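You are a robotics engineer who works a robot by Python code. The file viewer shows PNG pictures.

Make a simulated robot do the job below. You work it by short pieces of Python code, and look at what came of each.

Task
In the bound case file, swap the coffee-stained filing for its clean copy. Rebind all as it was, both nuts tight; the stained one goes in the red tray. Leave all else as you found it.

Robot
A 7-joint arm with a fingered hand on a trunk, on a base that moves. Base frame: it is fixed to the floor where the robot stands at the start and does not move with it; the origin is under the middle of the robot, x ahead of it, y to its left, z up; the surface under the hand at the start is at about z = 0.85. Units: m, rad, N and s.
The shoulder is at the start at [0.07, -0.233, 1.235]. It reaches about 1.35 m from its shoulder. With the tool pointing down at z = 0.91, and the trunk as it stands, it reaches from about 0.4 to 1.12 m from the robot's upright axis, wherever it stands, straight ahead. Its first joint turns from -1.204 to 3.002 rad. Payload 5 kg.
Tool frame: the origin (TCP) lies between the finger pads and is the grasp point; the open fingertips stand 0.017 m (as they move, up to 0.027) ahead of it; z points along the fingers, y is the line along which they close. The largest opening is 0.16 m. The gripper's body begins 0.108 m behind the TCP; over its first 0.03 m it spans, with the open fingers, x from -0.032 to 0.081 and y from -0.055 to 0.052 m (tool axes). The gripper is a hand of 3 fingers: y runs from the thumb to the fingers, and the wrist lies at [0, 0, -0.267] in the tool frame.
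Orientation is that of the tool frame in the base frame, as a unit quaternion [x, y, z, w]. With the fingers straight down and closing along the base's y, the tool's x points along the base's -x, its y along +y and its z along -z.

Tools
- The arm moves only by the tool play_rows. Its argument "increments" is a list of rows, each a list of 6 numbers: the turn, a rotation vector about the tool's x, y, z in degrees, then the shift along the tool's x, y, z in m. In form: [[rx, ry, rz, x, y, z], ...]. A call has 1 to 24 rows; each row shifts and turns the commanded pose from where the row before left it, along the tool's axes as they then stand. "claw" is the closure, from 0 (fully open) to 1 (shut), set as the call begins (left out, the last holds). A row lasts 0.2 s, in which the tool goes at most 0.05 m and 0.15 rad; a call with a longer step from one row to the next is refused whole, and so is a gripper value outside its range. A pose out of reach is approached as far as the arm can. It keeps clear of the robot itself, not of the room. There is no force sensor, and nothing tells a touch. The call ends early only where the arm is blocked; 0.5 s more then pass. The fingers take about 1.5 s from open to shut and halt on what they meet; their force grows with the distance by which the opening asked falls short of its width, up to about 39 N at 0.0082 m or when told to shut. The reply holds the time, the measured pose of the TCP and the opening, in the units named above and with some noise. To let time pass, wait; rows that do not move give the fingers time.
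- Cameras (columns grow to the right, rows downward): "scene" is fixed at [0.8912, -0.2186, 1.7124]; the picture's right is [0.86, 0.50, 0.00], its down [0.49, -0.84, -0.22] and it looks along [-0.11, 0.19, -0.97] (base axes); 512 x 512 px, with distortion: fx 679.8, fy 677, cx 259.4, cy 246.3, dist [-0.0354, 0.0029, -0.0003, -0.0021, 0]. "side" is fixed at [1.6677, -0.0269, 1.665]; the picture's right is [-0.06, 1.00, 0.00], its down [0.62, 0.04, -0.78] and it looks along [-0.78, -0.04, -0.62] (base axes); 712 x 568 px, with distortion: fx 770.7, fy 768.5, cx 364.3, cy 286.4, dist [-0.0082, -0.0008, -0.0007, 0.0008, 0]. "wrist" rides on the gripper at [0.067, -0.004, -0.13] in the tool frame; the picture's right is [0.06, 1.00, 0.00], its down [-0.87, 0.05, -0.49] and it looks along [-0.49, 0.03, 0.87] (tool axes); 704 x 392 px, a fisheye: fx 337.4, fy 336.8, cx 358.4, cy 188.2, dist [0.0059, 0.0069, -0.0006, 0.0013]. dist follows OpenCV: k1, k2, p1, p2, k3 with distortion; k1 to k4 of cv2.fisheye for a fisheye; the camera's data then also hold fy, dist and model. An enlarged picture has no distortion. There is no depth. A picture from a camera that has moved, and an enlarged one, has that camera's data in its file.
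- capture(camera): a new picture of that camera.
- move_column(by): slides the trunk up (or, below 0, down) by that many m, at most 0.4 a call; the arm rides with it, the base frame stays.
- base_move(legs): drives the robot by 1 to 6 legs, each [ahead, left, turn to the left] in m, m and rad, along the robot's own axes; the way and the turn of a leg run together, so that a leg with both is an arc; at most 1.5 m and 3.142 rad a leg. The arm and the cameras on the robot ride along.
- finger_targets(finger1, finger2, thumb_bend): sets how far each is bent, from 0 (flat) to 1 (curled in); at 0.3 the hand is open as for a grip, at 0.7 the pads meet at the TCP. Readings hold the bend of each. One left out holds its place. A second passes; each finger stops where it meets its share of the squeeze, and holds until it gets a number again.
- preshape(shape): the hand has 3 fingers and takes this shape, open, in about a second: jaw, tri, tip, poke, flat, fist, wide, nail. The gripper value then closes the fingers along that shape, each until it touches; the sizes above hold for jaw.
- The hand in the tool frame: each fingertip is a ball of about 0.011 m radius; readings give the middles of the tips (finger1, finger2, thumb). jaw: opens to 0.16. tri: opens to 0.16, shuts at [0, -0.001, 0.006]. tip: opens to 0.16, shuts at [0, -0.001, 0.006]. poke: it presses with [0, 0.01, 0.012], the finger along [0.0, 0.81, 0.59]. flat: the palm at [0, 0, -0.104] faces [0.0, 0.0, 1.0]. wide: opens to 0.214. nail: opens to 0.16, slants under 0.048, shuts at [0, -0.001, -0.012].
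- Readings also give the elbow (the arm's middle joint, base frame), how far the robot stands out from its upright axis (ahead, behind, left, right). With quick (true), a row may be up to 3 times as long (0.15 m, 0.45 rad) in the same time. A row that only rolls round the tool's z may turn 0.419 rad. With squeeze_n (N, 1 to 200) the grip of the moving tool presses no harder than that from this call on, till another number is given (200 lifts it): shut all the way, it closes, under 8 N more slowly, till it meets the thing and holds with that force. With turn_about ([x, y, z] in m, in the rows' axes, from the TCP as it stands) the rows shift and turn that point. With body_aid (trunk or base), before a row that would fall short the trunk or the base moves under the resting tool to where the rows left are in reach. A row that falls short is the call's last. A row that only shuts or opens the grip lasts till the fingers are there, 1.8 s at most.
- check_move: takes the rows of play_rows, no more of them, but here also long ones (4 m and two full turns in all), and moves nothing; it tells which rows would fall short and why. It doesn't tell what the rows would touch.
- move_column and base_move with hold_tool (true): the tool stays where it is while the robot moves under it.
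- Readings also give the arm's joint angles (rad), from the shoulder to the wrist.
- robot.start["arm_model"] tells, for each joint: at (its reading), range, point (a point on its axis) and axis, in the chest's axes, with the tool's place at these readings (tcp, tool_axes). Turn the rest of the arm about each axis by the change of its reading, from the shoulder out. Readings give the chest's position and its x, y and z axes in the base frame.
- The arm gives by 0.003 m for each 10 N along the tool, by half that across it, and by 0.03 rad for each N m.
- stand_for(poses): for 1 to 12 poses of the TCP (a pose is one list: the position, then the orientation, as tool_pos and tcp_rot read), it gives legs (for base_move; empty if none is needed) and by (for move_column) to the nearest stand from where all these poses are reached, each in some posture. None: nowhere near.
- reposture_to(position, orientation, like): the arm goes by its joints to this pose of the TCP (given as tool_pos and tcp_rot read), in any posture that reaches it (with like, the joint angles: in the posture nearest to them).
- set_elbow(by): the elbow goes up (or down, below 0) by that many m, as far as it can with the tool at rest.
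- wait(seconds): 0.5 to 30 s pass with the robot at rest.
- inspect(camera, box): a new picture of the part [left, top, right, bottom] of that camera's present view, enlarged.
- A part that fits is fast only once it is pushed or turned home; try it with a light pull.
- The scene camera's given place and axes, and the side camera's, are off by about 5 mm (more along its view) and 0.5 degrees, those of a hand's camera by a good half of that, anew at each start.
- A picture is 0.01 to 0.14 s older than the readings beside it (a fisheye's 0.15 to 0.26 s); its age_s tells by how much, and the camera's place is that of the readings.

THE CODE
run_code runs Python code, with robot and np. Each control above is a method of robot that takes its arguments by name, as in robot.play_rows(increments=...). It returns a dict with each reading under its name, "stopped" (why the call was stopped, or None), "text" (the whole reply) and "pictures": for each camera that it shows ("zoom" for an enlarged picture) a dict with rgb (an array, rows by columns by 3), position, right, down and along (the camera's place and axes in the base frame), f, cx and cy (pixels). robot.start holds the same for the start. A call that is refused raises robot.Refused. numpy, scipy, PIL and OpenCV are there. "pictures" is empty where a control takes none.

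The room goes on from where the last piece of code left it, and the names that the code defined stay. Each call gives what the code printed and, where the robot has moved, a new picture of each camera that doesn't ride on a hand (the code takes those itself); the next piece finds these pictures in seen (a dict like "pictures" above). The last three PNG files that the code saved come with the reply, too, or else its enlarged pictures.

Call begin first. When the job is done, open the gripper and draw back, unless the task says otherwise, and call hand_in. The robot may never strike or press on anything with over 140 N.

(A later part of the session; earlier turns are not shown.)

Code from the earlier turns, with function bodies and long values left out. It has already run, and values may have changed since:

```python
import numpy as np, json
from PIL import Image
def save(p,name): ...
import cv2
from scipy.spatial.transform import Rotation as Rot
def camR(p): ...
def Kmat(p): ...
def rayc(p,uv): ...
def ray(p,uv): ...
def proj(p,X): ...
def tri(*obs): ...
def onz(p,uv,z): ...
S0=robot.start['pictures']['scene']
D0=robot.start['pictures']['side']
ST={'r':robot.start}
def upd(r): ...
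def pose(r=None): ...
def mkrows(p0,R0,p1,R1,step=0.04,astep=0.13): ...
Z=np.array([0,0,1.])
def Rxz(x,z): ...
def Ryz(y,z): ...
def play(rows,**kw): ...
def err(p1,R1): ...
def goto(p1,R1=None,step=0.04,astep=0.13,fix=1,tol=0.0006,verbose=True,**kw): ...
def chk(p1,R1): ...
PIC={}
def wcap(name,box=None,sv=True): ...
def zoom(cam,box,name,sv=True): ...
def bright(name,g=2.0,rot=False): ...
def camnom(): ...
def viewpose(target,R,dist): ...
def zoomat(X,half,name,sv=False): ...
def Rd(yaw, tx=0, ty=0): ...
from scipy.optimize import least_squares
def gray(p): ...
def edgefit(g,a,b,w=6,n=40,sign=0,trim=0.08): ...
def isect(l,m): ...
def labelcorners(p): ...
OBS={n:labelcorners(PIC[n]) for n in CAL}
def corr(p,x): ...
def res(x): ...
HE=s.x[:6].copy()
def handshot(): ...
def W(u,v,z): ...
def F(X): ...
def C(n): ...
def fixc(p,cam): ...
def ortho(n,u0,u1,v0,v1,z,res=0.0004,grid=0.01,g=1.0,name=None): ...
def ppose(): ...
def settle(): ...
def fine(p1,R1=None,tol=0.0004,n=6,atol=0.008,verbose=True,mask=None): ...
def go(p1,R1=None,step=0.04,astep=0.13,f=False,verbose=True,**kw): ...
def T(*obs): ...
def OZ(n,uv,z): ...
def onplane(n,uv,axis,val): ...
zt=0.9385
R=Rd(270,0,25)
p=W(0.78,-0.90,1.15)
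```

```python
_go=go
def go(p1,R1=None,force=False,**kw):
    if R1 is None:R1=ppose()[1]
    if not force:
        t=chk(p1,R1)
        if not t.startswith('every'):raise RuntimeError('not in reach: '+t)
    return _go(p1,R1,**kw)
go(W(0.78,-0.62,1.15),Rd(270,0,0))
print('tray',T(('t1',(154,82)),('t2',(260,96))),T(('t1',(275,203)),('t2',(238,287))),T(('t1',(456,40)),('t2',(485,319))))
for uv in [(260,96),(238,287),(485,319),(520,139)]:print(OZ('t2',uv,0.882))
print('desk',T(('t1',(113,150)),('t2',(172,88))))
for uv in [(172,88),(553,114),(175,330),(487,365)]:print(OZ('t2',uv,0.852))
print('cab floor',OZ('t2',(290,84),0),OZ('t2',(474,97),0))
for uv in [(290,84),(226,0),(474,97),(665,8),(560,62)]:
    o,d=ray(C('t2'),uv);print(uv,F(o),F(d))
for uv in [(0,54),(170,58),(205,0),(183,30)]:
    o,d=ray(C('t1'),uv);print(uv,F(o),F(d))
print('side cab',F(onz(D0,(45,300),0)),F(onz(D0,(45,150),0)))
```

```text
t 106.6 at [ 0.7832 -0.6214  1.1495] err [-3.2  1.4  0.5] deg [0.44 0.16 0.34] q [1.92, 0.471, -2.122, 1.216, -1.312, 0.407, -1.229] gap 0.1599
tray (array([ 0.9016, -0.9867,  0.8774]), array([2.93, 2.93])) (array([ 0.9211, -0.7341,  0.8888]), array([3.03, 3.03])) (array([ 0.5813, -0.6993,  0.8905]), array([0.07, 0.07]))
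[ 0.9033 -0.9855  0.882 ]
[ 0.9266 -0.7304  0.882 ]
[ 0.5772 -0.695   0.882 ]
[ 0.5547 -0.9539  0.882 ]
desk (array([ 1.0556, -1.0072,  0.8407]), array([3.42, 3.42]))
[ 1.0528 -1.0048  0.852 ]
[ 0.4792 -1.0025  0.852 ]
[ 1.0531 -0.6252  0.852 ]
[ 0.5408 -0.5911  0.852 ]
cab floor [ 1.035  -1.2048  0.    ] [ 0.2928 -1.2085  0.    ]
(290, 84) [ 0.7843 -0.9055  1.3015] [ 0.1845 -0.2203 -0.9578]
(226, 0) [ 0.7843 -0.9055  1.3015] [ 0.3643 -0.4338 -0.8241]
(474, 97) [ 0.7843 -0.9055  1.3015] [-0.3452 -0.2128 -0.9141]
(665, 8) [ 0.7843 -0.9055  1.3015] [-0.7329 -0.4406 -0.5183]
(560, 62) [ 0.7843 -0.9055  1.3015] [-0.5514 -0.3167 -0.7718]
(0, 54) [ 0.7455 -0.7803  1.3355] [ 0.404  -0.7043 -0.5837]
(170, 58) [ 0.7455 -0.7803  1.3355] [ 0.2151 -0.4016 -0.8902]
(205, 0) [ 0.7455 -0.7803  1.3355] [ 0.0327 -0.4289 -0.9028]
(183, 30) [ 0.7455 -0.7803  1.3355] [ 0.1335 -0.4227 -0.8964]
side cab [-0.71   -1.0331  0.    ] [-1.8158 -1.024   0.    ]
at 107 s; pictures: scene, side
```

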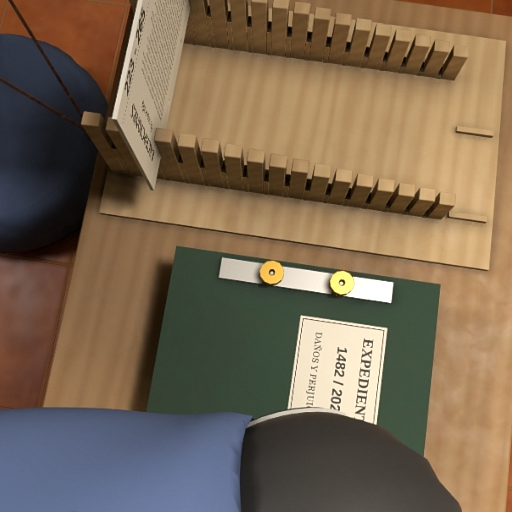

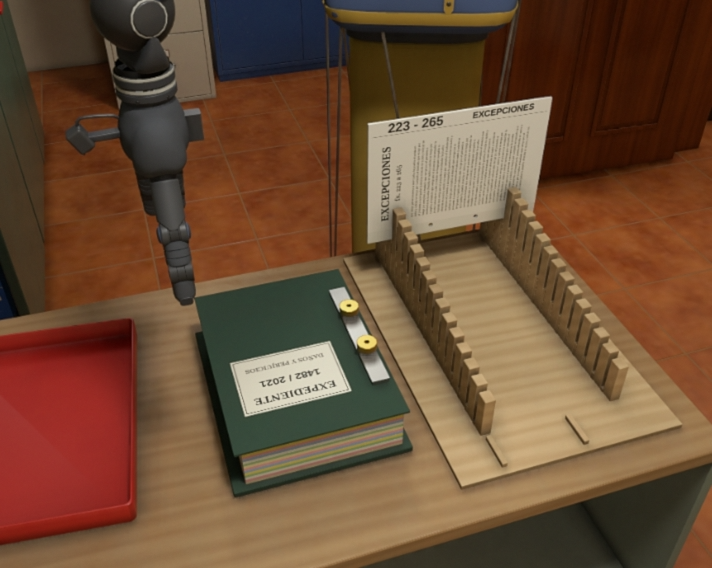

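```python
go(W(0.72,-0.72,1.18),Rd(270,0,0))
zoom('scene',[250,285,420,475],'sl',False);zoom('side',[215,325,365,435],'dl',False)
for n in['sl','dl']:OBS[n]=labelcorners(PIC[n]);print(n,OBS[n])
zoom('side',[330,80,710,500],'drack');zoom('scene',[60,0,512,290],'srack');zoom('side',[180,250,440,510],'dfile')
```

```text
t 108.4 at [ 0.7206 -0.7192  1.1778] err [-0.6 -0.8  2.2] deg [-0.16 -0.38 -0.17] q [1.976, 0.602, -2.159, 1.222, -1.356, 0.428, -1.388] gap 0.1599
sl [[116.6495 413.986 ]
 [356.7931 451.7002]
 [393.7529 114.9937]
 [162.4701  80.397 ]]
dl [[ 71.057  205.2872]
 [142.1107 459.0965]
 [647.9729 336.3342]
 [544.3219  99.2099]]
at 108 s; pictures: scene, side, drack.png, srack.png, dfile.png
```

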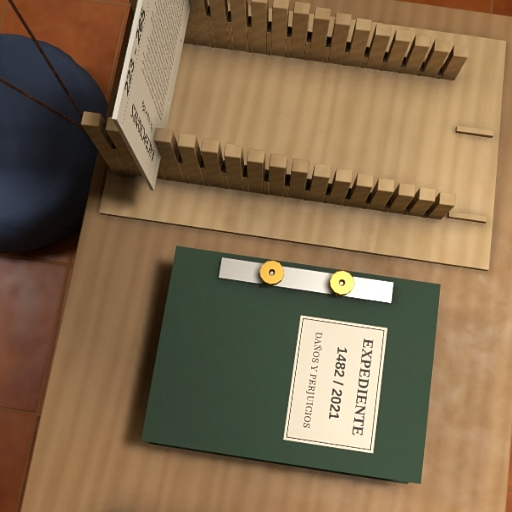

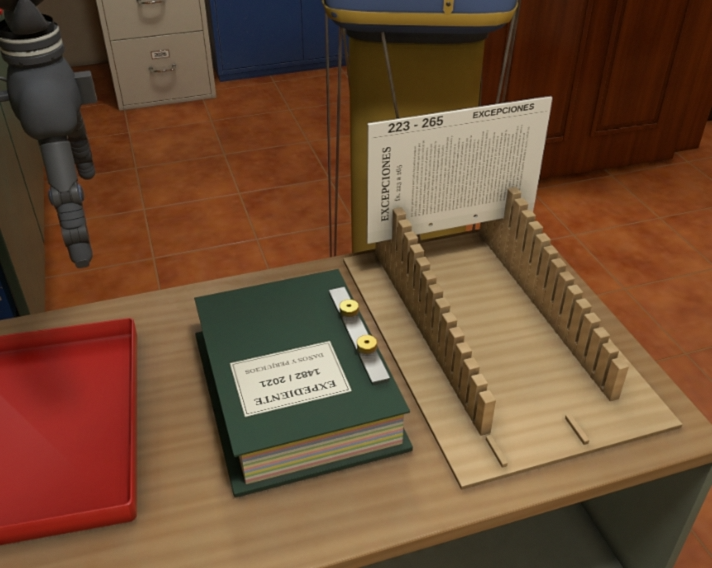

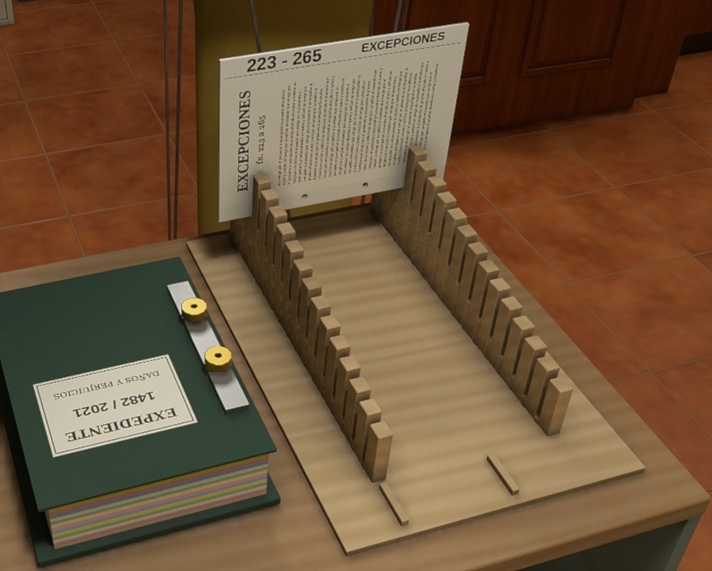

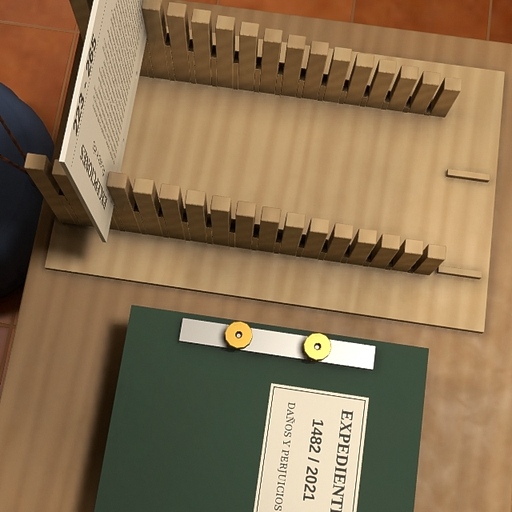

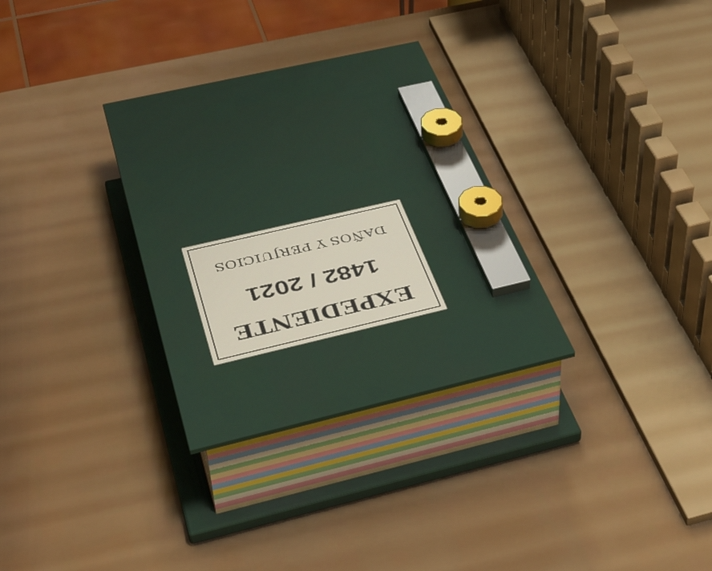

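```python
FX={'scene':np.zeros(6),'side':np.zeros(6)}
def fixc(p,cam,x=None):
    x=FX[cam] if x is None else x
    q=dict(p);dR=Rot.from_rotvec(x[:3]).as_matrix()
    for k in('right','down','along'):q[k]=dR@p[k]
    q['position']=p['position']+x[3:6];return q
PIC['S0']=dict(S0,cam='scene');PIC['D0']=dict(D0,cam='side')
zc=0.9322
known=[]
LABF=np.array([[0.7743,-0.5765,zc],[0.8743,-0.5765,zc],[0.8743,-0.4365,zc],[0.7743,-0.4365,zc]])
for i in range(4):
    known+= [('sl',OBS['sl'][i],LABF[i]),('dl',OBS['dl'][i],LABF[i])]
known+=[('dfile',(441.5,121.5),[0.7345,-0.3956,0.955]),('dfile',(480.5,201),[0.8145,-0.3956,0.955]),('srack',(238.5,334),[0.7345,-0.3956,0.955]),('srack',(317.5,346),[0.8145,-0.3956,0.955])]
free={'cov_a':[('dfile',(419,42)),('srack',(132,305.5))],'cov_b':[('dfile',(574,353)),('srack',(428,349))],
'cov_c':[('dfile',(189,450)),('S0',(421,482))],'cov_d':[('dfile',(103,104)),('S0',(142,441))],
'rack_a':[('drack',(186,241)),('srack',(44,267)),('r2',(588,47))],'rack_b':[('drack',(346,551)),('srack',(484,331)),('r1',(291,218)),('r2',(165,14))],'rack_c':[('drack',(645,467)),('srack',(504,71))],
'copy_tl':[('drack',(220,59)),('srack',(64,165))],'copy_bl':[('drack',(220,222)),('srack',(107,241)),('r2',(556,90))],
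'rail1':[('drack',(406,519)),('srack',(481,274))],'rail2':[('drack',(516,489)),('srack',(489,177))],
'tooth1':[('drack',(381,428)),('srack',(437,251))],'tooth2':[('drack',(561,385)),('srack',(454,84))],'tooth1n':[('drack',(262,177)),('srack',(119,179))],'tooth2n':[('drack',(417,149)),('srack',(153,5))]}
names=list(free)
def cam_x(n,x):
    p=PIC[n];c=p.get('cam','wrist')
    return corr(p,HE) if c=='wrist' else fixc(p,c,x[0:6] if c=='scene' else x[6:12])
def res2(x):
    r=[]
    for n,uv,X in known:
        c=cam_x(n,x);r+=list((proj(c,W(*X))[0]-uv)/c['f']*0.9/0.0004)
    for i,k in enumerate(names):
        for n,uv in free[k]:
            c=cam_x(n,x);X=x[12+3*i:15+3*i];r+=list((proj(c,X)[0]-uv)/c['f']*np.linalg.norm(X-c['position'])/0.0012)
    for o in(0,6):r+=list(x[o:o+3]/0.008)+list(x[o+3:o+6]/0.006)
    for i in range(4):r.append((x[14+3*i]-zc)/0.0005)
    return np.array(r)
x0=np.r_[np.zeros(12),np.concatenate([tri(*[(C(n),uv) for n,uv in free[k]])[0] for k in names])]
s=least_squares(res2,x0,x_scale=0.001,loss='soft_l1');FX['scene']=s.x[:6];FX['side']=s.x[6:12];print(FX);print(np.round(s.fun,1))
for i,k in enumerate(names):print(k,F(s.x[12+3*i:15+3*i]))
uc=F(s.x[12+3*8:15+3*8])[0]
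for uv in [(220,59),(469,23),(220,222),(304.5,196),(365,184.5)]:print(onplane('drack',uv,0,uc))
for uv in [(560,361),(559,424),(207,452),(217,511)]:print(onplane('dfile',uv,0,0.923))
```

```text
{'scene': array([-0.0095,  0.0024,  0.0028, -0.0006, -0.0008, -0.0022]), 'side': array([ 0.0015, -0.0041,  0.0024, -0.0043,  0.0008, -0.001 ])}
[-0.2 -0.1  0.2 -0.1 -0.1 -0.1 -0.3  0.1  0.1 -0.1 -0.1  0.6  0.2 -0.1  0.4  0.3  0.2 -1.1  0.1 -0.8 -0.   0.8  0.2 -0.3 -0.4 -0.4  0.4 -0.3 -0.3 -0.3  0.4
 -0.2  0.9 -0.2 -0.1  0.8 -0.1  0.2 -0.  -0.2 -0.   0.8 -0.   0.8  0.2  2.7  0.2  0.7 -1.6  0.4 -0.7  1.   0.4  1.7 -0.   0.   0.  -0.  -0.9  0.3  0.2 -0.9
  0.1  0.2 -0.3  0.6 -0.1  0.6 -0.5  0.2  0.1 -0.5 -0.3  0.1  0.1 -0.3  0.1 -0.  -0.   0.1  0.1 -0.1 -0.   0.1  0.6 -0.2 -0.2  0.6 -0.4  0.2  0.1 -0.4 -1.2
  0.3  0.3 -0.1 -0.1 -0.4  0.2 -0.5  0.3 -0.7  0.1 -0.2 -0.1 -0.1 -0.   0. ]
cov_a [ 0.62   -0.3774  0.9321]
cov_b [ 0.9297 -0.3775  0.9321]
cov_c [ 0.9302 -0.6003  0.9322]
cov_d [ 0.6201 -0.6015  0.9322]
rack_a [ 0.4984 -0.3337  0.8569]
rack_b [ 1.0063 -0.3333  0.856 ]
rack_c [ 1.007  -0.0054  0.8573]
copy_tl [ 0.5837 -0.3184  1.1542]
copy_bl [ 0.5827 -0.3158  0.9413]
rail1 [ 0.9965 -0.2688  0.8665]
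rail2 [ 0.9968 -0.1497  0.8657]
tooth1 [ 0.9306 -0.2694  0.9253]
tooth2 [ 0.9323 -0.0708  0.9233]
tooth1n [ 0.5963 -0.2691  1.0043]
tooth2n [ 0.5968 -0.073   1.0037]
[ 0.5827 -0.3169  1.1538]
[ 0.5827 -0.0203  1.1515]
[ 0.5827 -0.3159  0.9416]
[ 0.5827 -0.2088  0.956 ]
[ 0.5827 -0.1292  0.956 ]
[ 0.923  -0.3828  0.9194]
[ 0.923  -0.3815  0.8624]
[ 0.923  -0.5914  0.9181]
[ 0.923  -0.5909  0.865 ]
at 108 s; pictures: none, as the robot has not moved
```

```python
pc=W(0.85,-0.50,1.15);cpos=C('D0')['position'];d=pc-cpos;d/=np.linalg.norm(d)
zt=-Z-d*(-Z@d);Rs=Rxz(d,zt)
go(W(0.80,-0.55,1.2),Rd(225,0,0))
go(pc,Rs)
def handortho(y0=-0.14,y1=0.14,z0=-0.125,z1=0.035,res=0.00025,x=0.0):
    p,R=ppose();cs=np.array([p+R@[x,y,z] for y in(y0,y1) for z in(z0,z1)]);uv=proj(C('D0'),cs)
    zoom('side',[uv[:,0].min(),uv[:,1].min(),uv[:,0].max(),uv[:,1].max()],'tmp',False);c=C('tmp')
    yy,zz=np.meshgrid(np.arange(y0,y1,res),np.arange(z0,z1,res));X=p+np.stack([np.full_like(yy,x),yy,zz],-1).reshape(-1,3)@R.T
    Xc=(X-c['position'])@camR(c);m=np.c_[c['f']*Xc[:,0]/Xc[:,2]+c['cx'],c['f']*Xc[:,1]/Xc[:,2]+c['cy']].reshape(*yy.shape,2).astype(np.float32)
    im=cv2.remap(np.asarray(c['rgb']),m[...,0],m[...,1],cv2.INTER_CUBIC);im=((im/255.)**0.6*255).astype(np.uint8)
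    for t in ST['r']['fingertips'][1:]:
        cv2.circle(im,(int((t[1]-y0)/res),int((t[2]-z0)/res)),int(0.011/res),(0,255,0),1)
    for y in np.arange(np.ceil(y0/0.02),y1/0.02)*0.02:cv2.putText(im,'|%d'%round(y*1e3),(int((y-y0)/res)-2,12),0,0.4,(0,255,255),1)
    for z in np.arange(np.ceil(z0/0.02),z1/0.02)*0.02:cv2.putText(im,'_%d'%round(z*1e3),(0,int((z-z0)/res)),0,0.4,(0,255,255),1)
    return im
def hand(): r=ST['r'];print(r['shape'],'gap',r['finger_gap'],'bend',r['bend'],'tips',r['fingertips'])
def grip(c,**kw):
    r=play([[0,0,0,0,0,0]],claw=float(c),**kw);settle();hand();return r
upd(robot.preshape(shape='wide'));settle();hand();a=handortho()
grip(0.05);b=handortho()
Image.fromarray(np.vstack([a,b])).save('h1.png')
upd(robot.preshape(shape='jaw'));grip(0.7);a=handortho(-0.07,0.07);grip(0.97);b=handortho(-0.07,0.07)
upd(robot.preshape(shape='nail'));grip(0.75);c=handortho(-0.07,0.07);grip(0.95);d=handortho(-0.07,0.07)
Image.fromarray(np.vstack([np.hstack([a,b]),np.hstack([c,d])])).save('h2.png')
```

```text
t 110.7 at [ 0.7989 -0.5487  1.2011] err [ 1.1 -1.3 -1.1] deg [-0.16  0.2   0.1 ] q [1.993, 0.4, -2.135, 1.26, -1.314, 0.48, -0.344] gap 0.1599
t 113.3 at [ 0.8493 -0.5007  1.1507] err [ 0.7  0.7 -0.7] deg [ 0.29 -0.24 -0.04] q [1.819, 0.627, -1.904, 1.705, -0.96, -0.323, 0.853] gap 0.1599
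wide gap 0.2138 bend [0.08, 0.08, 0.0] tips [[0.0154, 0.1185, -0.0124], [-0.0149, 0.1193, -0.0124], [-0.0006, -0.1193, -0.0154]]
wide gap 0.2031 bend [0.14, 0.13, 0.0] tips [[0.0152, 0.1115, -0.0081], [-0.0151, 0.1136, -0.0083], [-0.0001, -0.1146, -0.0103]]
jaw gap 0.0466 bend [0.58, 0.58, 0.58] tips [[0.0146, 0.0343, 0.0065], [-0.0147, 0.0337, 0.0061], [0.0005, -0.0364, 0.0053]]
jaw gap 0.0047 bend [0.69, 0.69, 0.69] tips [[0.0156, 0.0135, 0.0055], [-0.0146, 0.0131, 0.0061], [-0.0001, -0.0141, 0.005]]
nail gap 0.0395 bend [0.65, 0.65, 0.5] tips [[0.0153, 0.0298, -0.0111], [-0.0155, 0.0304, -0.0117], [0.0002, -0.0307, -0.0131]]
nail gap 0.0076 bend [0.73, 0.73, 0.59] tips [[0.0147, 0.0137, -0.0123], [-0.0152, 0.0134, -0.0118], [0.0011, -0.0158, -0.0133]]
at 128 s; pictures: scene, side, h1.png, h2.png
```

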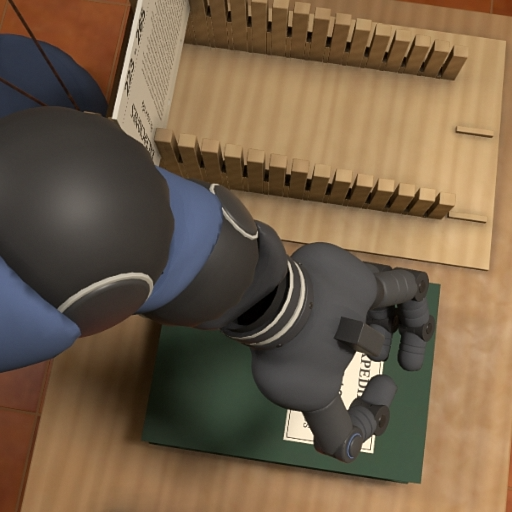

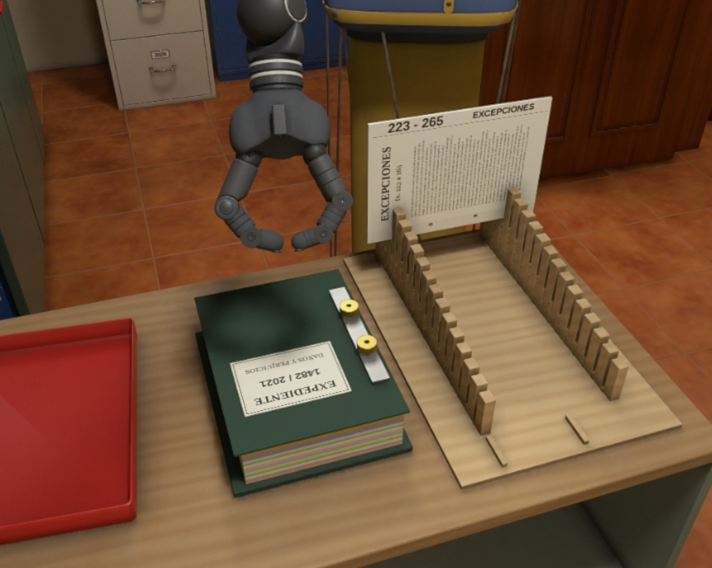

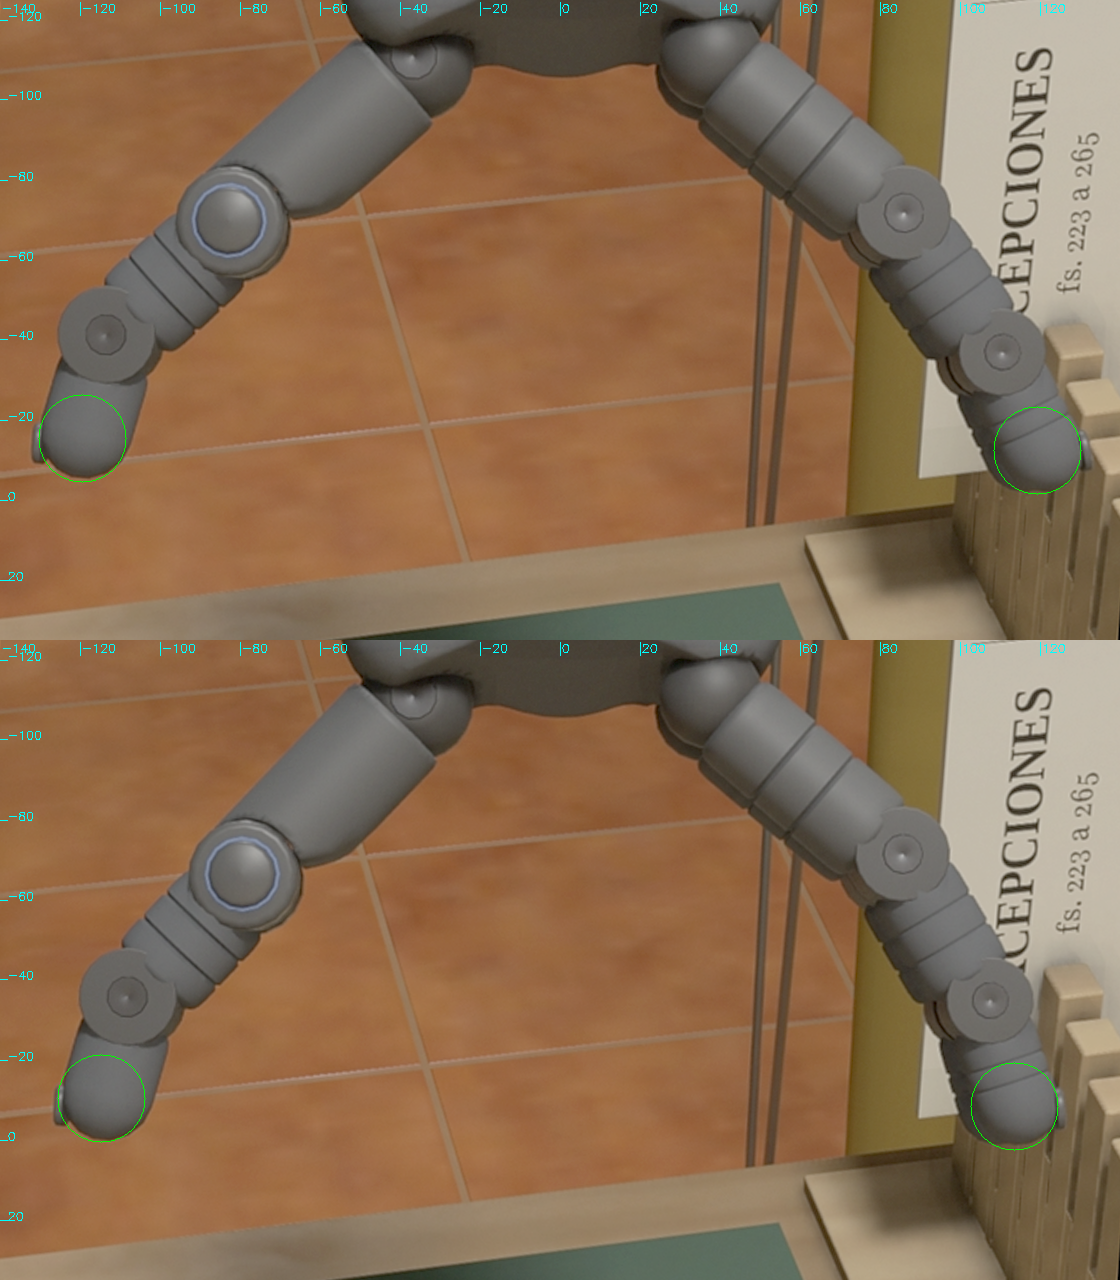

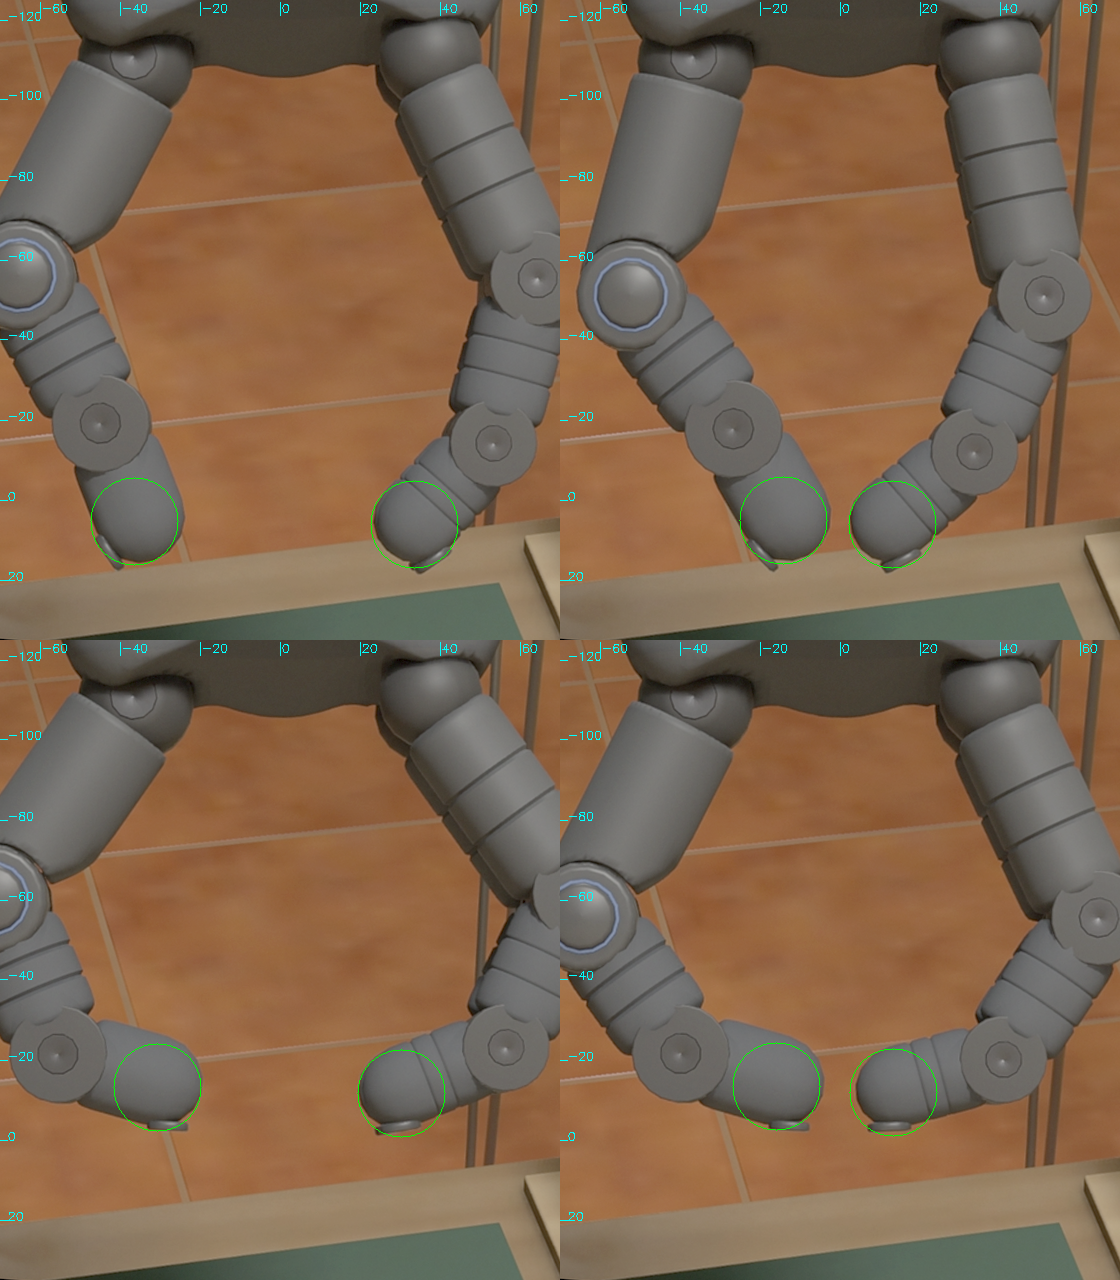

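```python
upd(robot.preshape(shape='wide'));settle();hand()
upd(robot.finger_targets(finger1=0,finger2=0));settle();hand();a=handortho()
upd(robot.finger_targets(finger1=0.1,finger2=0.1));settle();hand()
upd(robot.preshape(shape='tri'));settle()
for c in [0.7,0.78,0.83,0.88]:grip(c)
b=handortho()
Image.fromarray(np.vstack([a,b])).save('h1.png')
upd(robot.preshape(shape='tip'));settle()
for c in [0.7,0.83]:grip(c)
```

```text
wide gap 0.2141 bend [0.08, 0.07, 0.0] tips [[0.0151, 0.1185, -0.0116], [-0.0146, 0.1188, -0.0113], [0.001, -0.1187, -0.0149]]
fingers gap 0.2308 bend [0.0, 0.01, 0.0] tips [[0.0147, 0.1266, -0.016], [-0.0148, 0.1254, -0.0157], [0.001, -0.1187, -0.0149]]
fingers gap 0.2203 bend [0.1, 0.1, 0.0] tips [[0.0145, 0.1161, -0.0078], [-0.0149, 0.1151, -0.0069], [0.001, -0.1187, -0.0149]]
tri gap 0.047 bend [0.58, 0.58, 0.58] tips [[0.0146, 0.0336, 0.0054], [-0.015, 0.0341, 0.0066], [0.0001, -0.0366, 0.005]]
tri gap 0.0362 bend [0.61, 0.61, 0.61] tips [[0.0151, 0.0281, 0.0062], [-0.015, 0.0286, 0.0061], [0.0001, -0.0296, 0.005]]
tri gap 0.0279 bend [0.63, 0.63, 0.63] tips [[0.0148, 0.0235, 0.0065], [-0.0144, 0.0237, 0.0057], [0.0006, -0.0258, 0.0055]]
tri gap 0.0186 bend [0.65, 0.66, 0.65] tips [[0.0153, 0.0204, 0.0061], [-0.0148, 0.0205, 0.0056], [-0.0001, -0.0207, 0.005]]
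tip gap 0.0465 bend [0.58, 0.58, 0.58] tips [[0.0149, 0.0343, 0.0074], [-0.0147, 0.0338, 0.0072], [0.0001, -0.0359, 0.0051]]
tip gap 0.029 bend [0.64, 0.63, 0.62] tips [[0.0151, 0.0234, 0.0058], [-0.0146, 0.0242, 0.006], [0.0001, -0.0255, 0.0041]]
at 147 s; pictures: scene, side, h1.png
```

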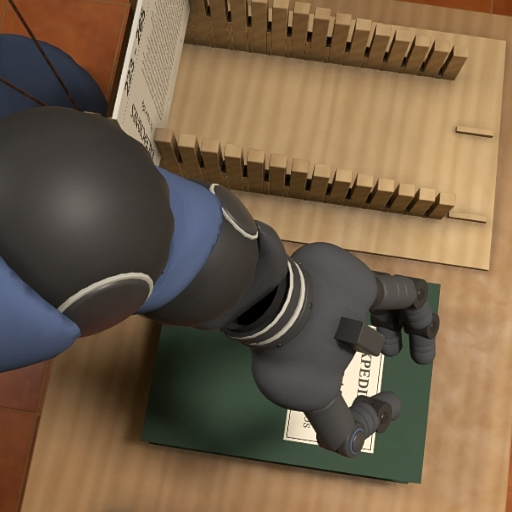

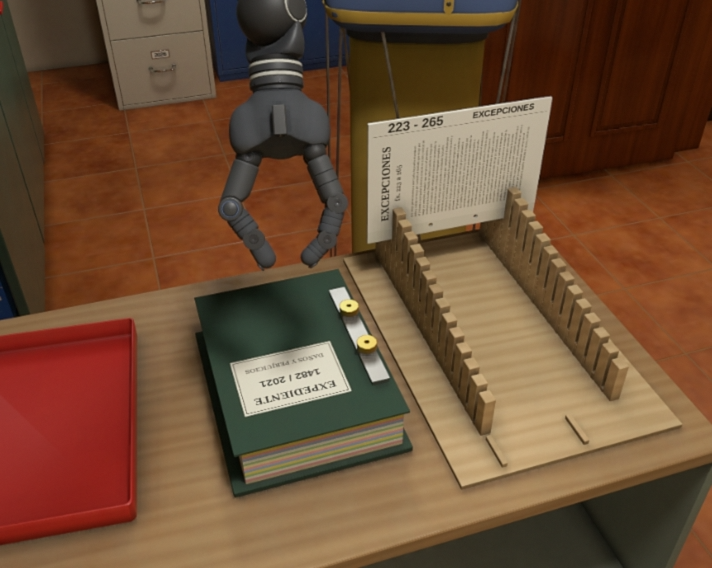

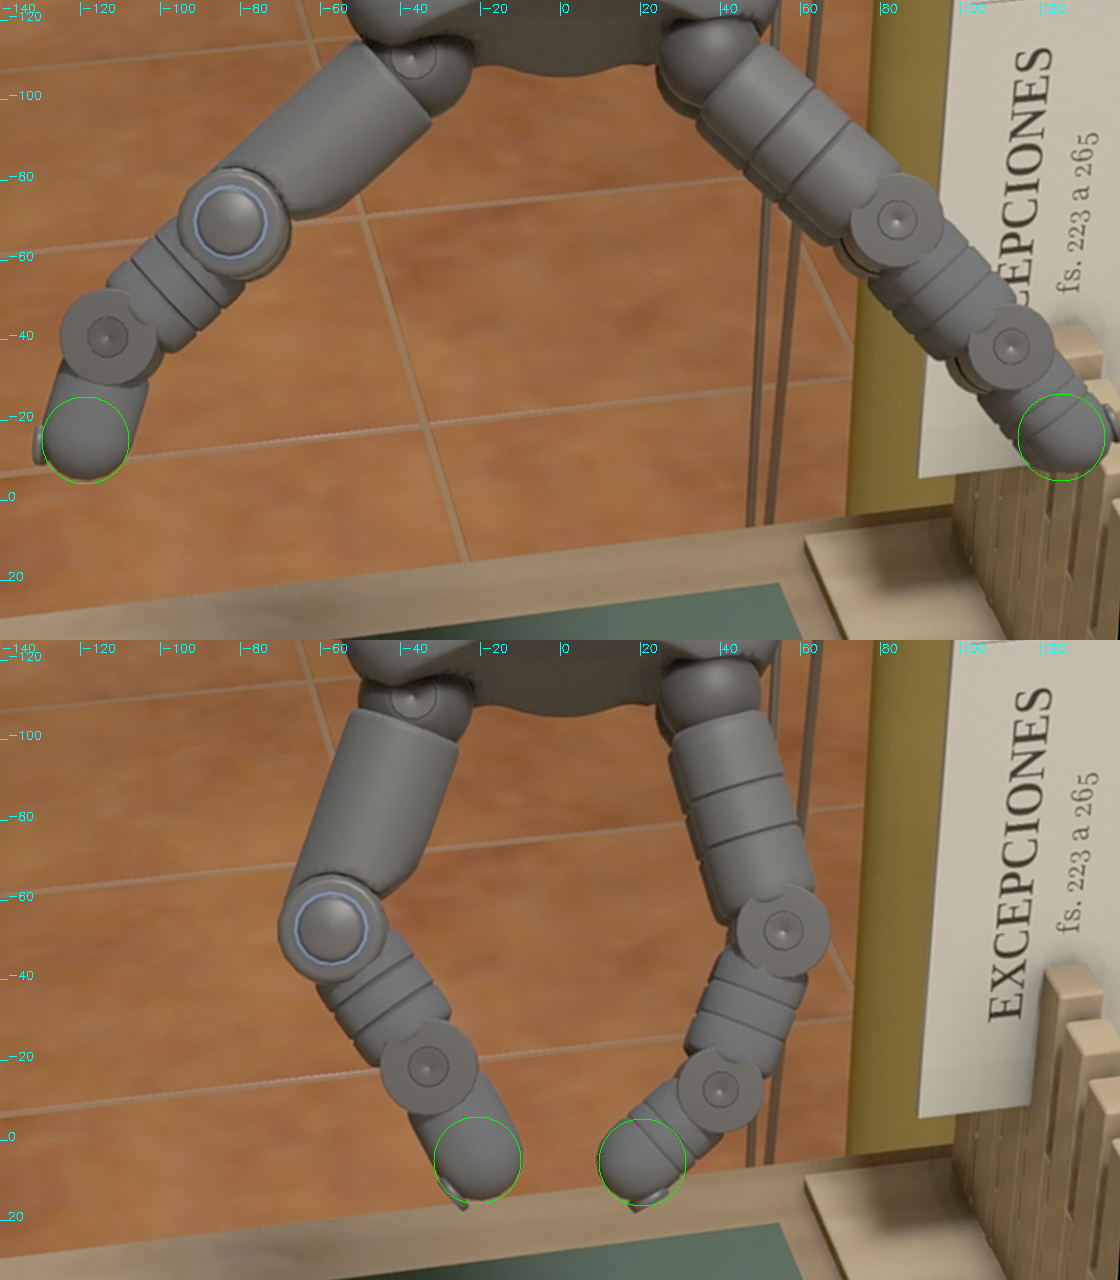

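```python
upd(robot.preshape(shape='jaw'));grip(0.72)
NC=np.array([0,0.0022,0])
P1=np.array([0.7345,-0.3956]);P2=np.array([0.8145,-0.3956])
def nutpose(P,yaw,z):
    R=Rd(yaw);return W(P[0],P[1],z)-R@NC,R
def yawof(R=None):
    R=ppose()[1] if R is None else R
    x=F(R[:,0]);return np.degrees(np.arctan2(x[1],x[0]))%360
def turn(deg,dz=0,per=8.0,**kw):
    n=int(np.ceil(abs(deg)/per));rows=[[0,0,-deg/n,0,0,-dz/n]]*n
    return play([[float(x) for x in r] for r in rows],turn_about=[float(x) for x in NC],**kw)
def nutstate(tag=''):
    p,R=ppose();c=F(p+R@NC);print(tag,'t',ST['r']['t'],'axis at',c,'yaw %.1f'%yawof(R),'tilt',np.round(np.degrees(F(R[:,2])[:2]),2),'q',ST['r']['joint angles'],'gap',ST['r']['finger_gap']);return c
go(W(0.78,-0.45,1.10),Rd(180))
go(*nutpose(P1,70,1.02),f=True);nutstate()
for i in range(6):
    turn(48);settle();nutstate()
```

```text
jaw gap 0.0451 bend [0.59, 0.59, 0.59] tips [[0.0152, 0.0331, 0.0057], [-0.0146, 0.0332, 0.0063], [-0.0001, -0.0342, 0.0051]]
t 153.5 at [ 0.7819 -0.4499  1.0998] err [-1.9 -0.1  0.2] deg [-0.47 -0.03  0.13] q [1.845, 0.4, -2.004, 1.424, -1.279, 0.295, 0.639] gap 0.0451
t 163.0 at [ 0.7328 -0.3948  1.0203] err [-0.3 -0.1 -0.3] deg [ 0.2  -0.21  0.01] n 5 q [1.733, 0.422, -1.944, 1.578, -1.269, 0.14, 2.691] gap 0.0451
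 t 163.0 axis at [ 0.7348 -0.3955  1.0203] yaw 70.0 tilt [-0.21 -0.2 ] q [1.733, 0.422, -1.944, 1.578, -1.269, 0.14, 2.691] gap 0.0451
 t 165.3 axis at [ 0.7344 -0.3947  1.0205] yaw 118.0 tilt [-0.31 -0.  ] q [1.798, 0.4, -2.051, 1.592, -1.18, 0.199, 1.885] gap 0.0451
 t 167.5 axis at [ 0.7354 -0.3958  1.0211] yaw 165.9 tilt [-0.1  -0.22] q [1.862, 0.367, -2.162, 1.602, -1.084, 0.25, 1.084] gap 0.0451
 t 169.6 axis at [ 0.7326 -0.3957  1.0202] yaw 214.0 tilt [-0.14 -0.19] q [1.871, 0.358, -2.183, 1.602, -1.066, 0.26, 0.251] gap 0.0451
 t 171.8 axis at [ 0.734  -0.3946  1.0211] yaw 262.0 tilt [-0.25  0.02] q [1.873, 0.353, -2.19, 1.597, -1.058, 0.267, -0.581] gap 0.0451
 t 173.9 axis at [ 0.7345 -0.3945  1.0199] yaw 310.0 tilt [-0.27 -0.03] q [1.874, 0.351, -2.192, 1.6, -1.052, 0.267, -1.415] gap 0.0451
 t 176.0 axis at [ 0.7346 -0.3949  1.0189] yaw 358.1 tilt [-0.07 -0.06] q [1.88, 0.351, -2.197, 1.607, -1.047, 0.264, -2.248] gap 0.0451
at 176 s; pictures: scene, side
```

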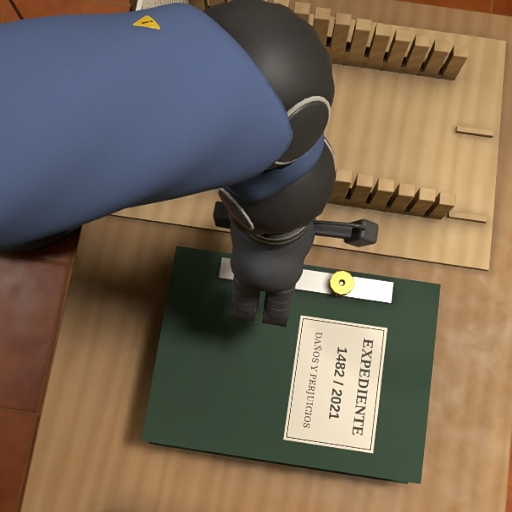

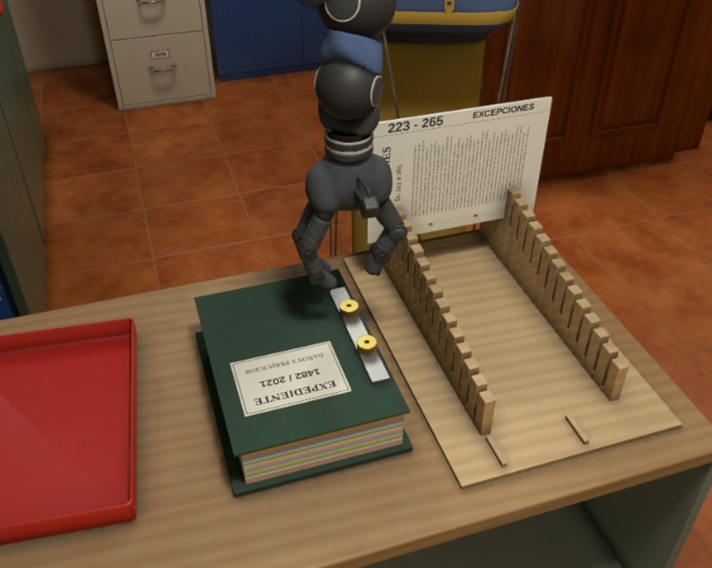

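```python
def spin(yaw):
    d=yaw-ST.get('yaw',yawof());n=int(np.ceil(abs(d)/20))
    if n:play([[0,0,float(-d/n),0,0,0]]*n)
    ST['yaw']=yaw
ST['yaw']=358;spin(120)
go(*nutpose(P1,120,0.975),f=True);nutstate()
def drawpts(n,pts,col=(0,255,0),r=3,sv=True):
    c=C(n);im=np.asarray(PIC[n]['rgb']).copy()
    for q in proj(c,pts):cv2.circle(im,(int(round(q[0])),int(round(q[1]))),r,col,-1)
    if sv:Image.fromarray(im).save(n+'.png')
    return im
def ring(P,z,r,n=24): return np.array([W(P[0]+r*np.cos(a),P[1]+r*np.sin(a),z) for a in np.arange(n)*2*np.pi/n])
zoomat(W(*P1,0.955),90,'g1');a=drawpts('g1',np.r_[ring(P1,0.955,0.0135),ring(P1,0.955,0.0035,8)],r=2)
go(*nutpose(P1,120,0.9597),f=True);nutstate()
zoomat(W(*P1,0.955),110,'g2');a=drawpts('g2',np.r_[ring(P1,0.955,0.0135),ring(P1,0.955,0.0035,8)],r=2)
zoom('side',[290,250,410,370],'g3')
```

```text
t 181.2 at [ 0.7324 -0.3966  0.975 ] err [ 0.2 -0.1  0. ] deg [ 0.31  0.26 -0.01] n 1 q [1.688, 0.422, -1.95, 1.564, -1.243, 0.096, 1.808] gap 0.0449
 t 181.2 axis at [ 0.7343 -0.3955  0.975 ] yaw 120.0 tilt [ 0.26 -0.31] q [1.688, 0.422, -1.95, 1.564, -1.243, 0.096, 1.808] gap 0.0449
t 188.2 at [ 0.7319 -0.3965  0.9595] err [ 0.7 -0.2  0.2] deg [-0.27  0.11 -0.04] n 5 q [1.662, 0.422, -1.957, 1.552, -1.218, 0.084, 1.798] gap 0.0449
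 t 188.2 axis at [ 0.7338 -0.3954  0.9595] yaw 120.0 tilt [0.11 0.27] q [1.662, 0.422, -1.957, 1.552, -1.218, 0.084, 1.798] gap 0.0449
at 188 s; pictures: scene, side, g1.png, g2.png, g3.png
```

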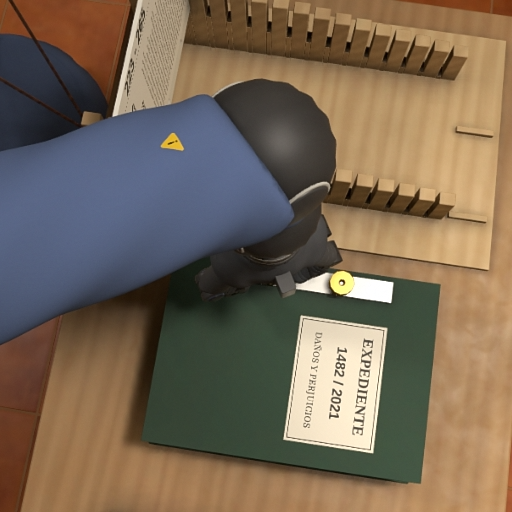

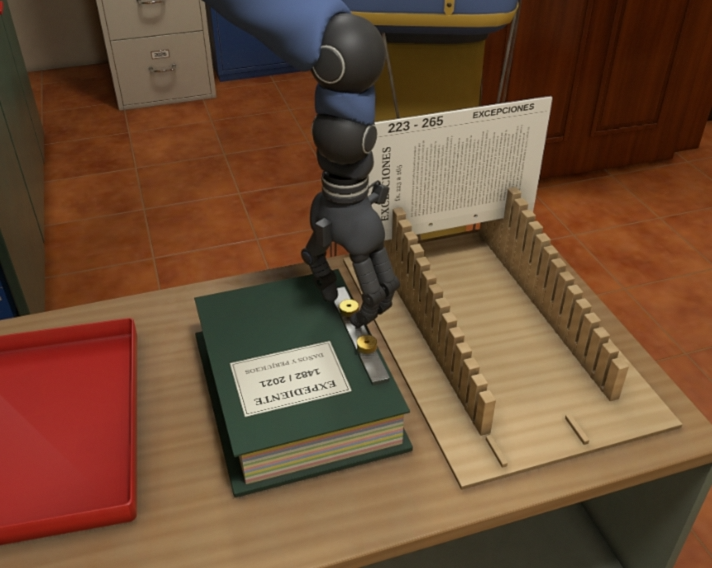

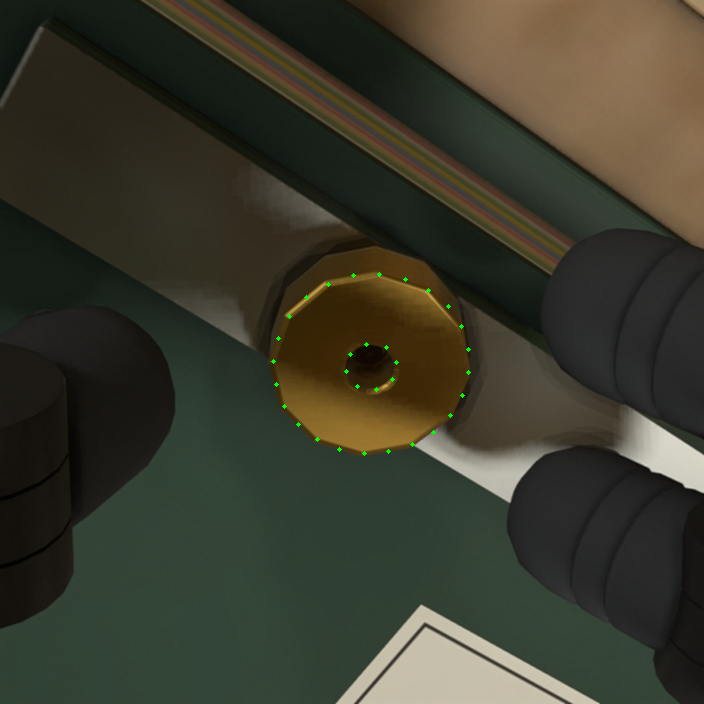

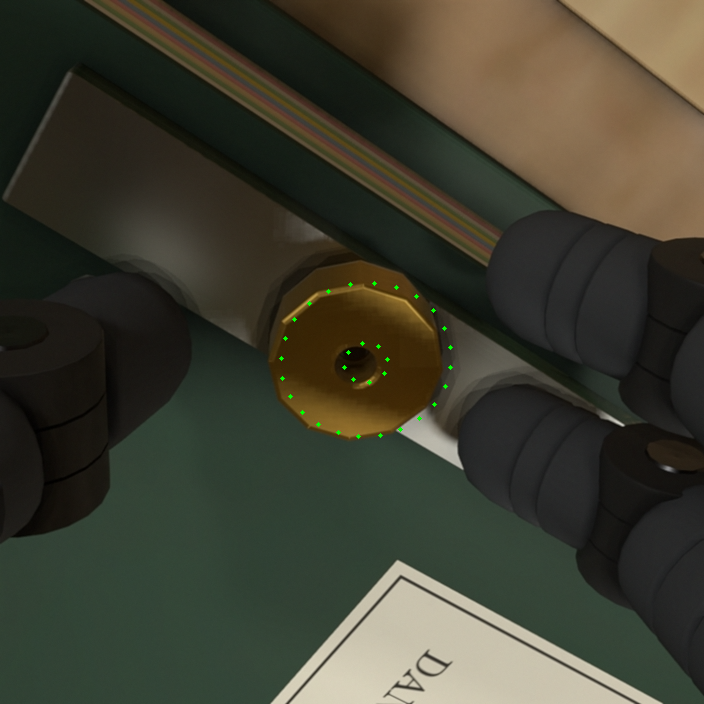

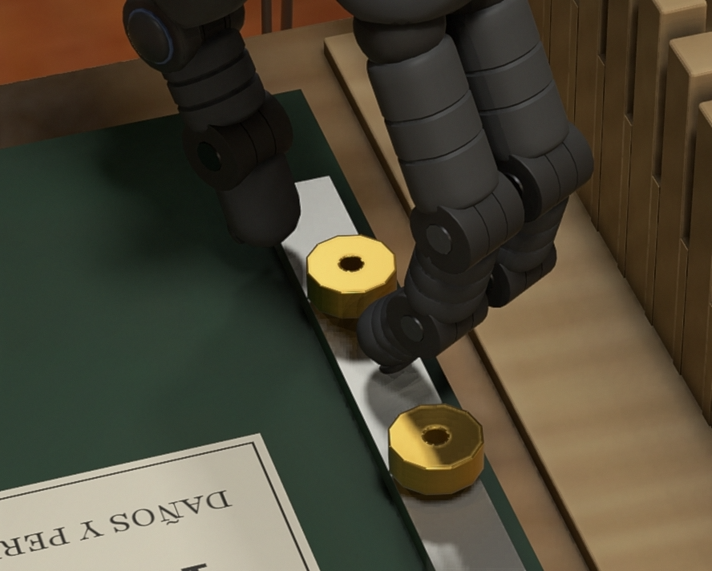

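```python
grip(1.0,squeeze_n=25);nutstate('gripped')
zoomat(W(*P1,0.955),110,'g1')
for i in range(4):
    turn(8,per=4);settle();nutstate()
ST['yaw']=152;hand()
zoomat(W(*P1,0.955),110,'g2')
zoom('side',[290,250,410,370],'g3')
```

```text
jaw gap 0.0179 bend [0.67, 0.66, 0.66] tips [[0.0147, 0.0162, 0.0061], [-0.0151, 0.0187, 0.0057], [0.0001, -0.0184, 0.0043]]
gripped t 190.4 axis at [ 0.7335 -0.3944  0.9594] yaw 119.8 tilt [0.26 0.3 ] q [1.66, 0.422, -1.957, 1.552, -1.218, 0.084, 1.801] gap 0.0179
 t 191.7 axis at [ 0.7341 -0.3952  0.9574] yaw 127.5 tilt [0.36 0.03] q [1.669, 0.417, -1.972, 1.552, -1.208, 0.087, 1.674] gap 0.0176
 t 193.0 axis at [ 0.7342 -0.3954  0.9573] yaw 135.8 tilt [0.24 0.22] q [1.677, 0.415, -1.984, 1.552, -1.196, 0.099, 1.529] gap 0.0176
 t 194.4 axis at [ 0.7353 -0.3958  0.9589] yaw 144.1 tilt [0.24 0.19] q [1.698, 0.408, -2.016, 1.557, -1.175, 0.115, 1.398] gap 0.0176
 t 195.7 axis at [ 0.7353 -0.396   0.9588] yaw 152.0 tilt [0.14 0.27] q [1.707, 0.405, -2.03, 1.557, -1.162, 0.124, 1.26] gap 0.0176
jaw gap 0.0176 bend [0.67, 0.66, 0.66] tips [[0.0151, 0.0166, 0.0053], [-0.0151, 0.0187, 0.0057], [0.0001, -0.0184, 0.0043]]
at 196 s; pictures: scene, side, g3.png
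```

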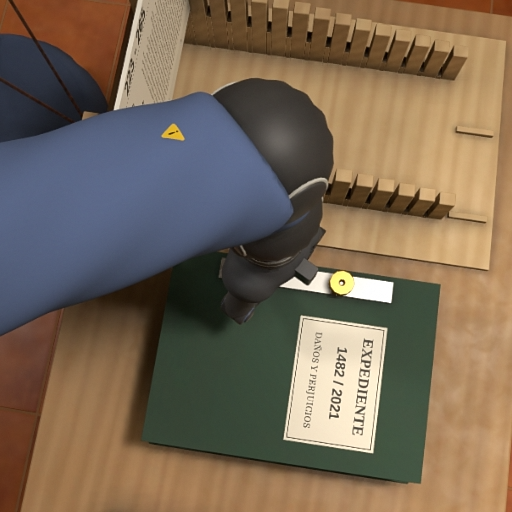

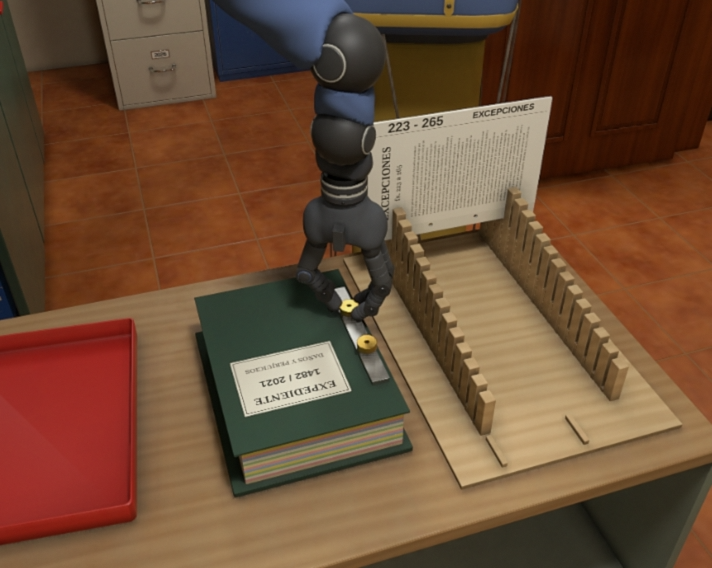

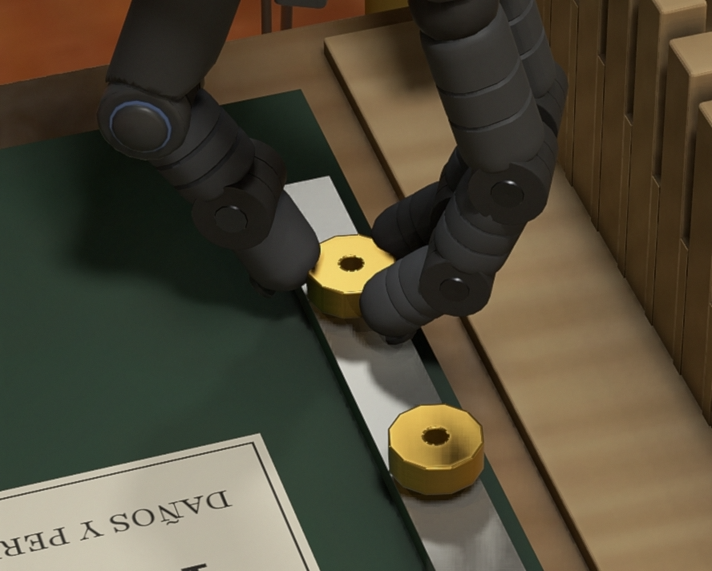

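```python
def tipsW():
    p,R=ppose();return np.array([p+R@t for t in ST['r']['fingertips']])
Image.fromarray(np.hstack([drawpts('g1',ring(P1,0.955,0.0035,8),r=2,sv=False),drawpts('g2',np.r_[ring(P1,0.955,0.0035,8),tipsW()],r=2,sv=False)])).save('gg.png')
```

```text
at 196 s; pictures: gg.png
```

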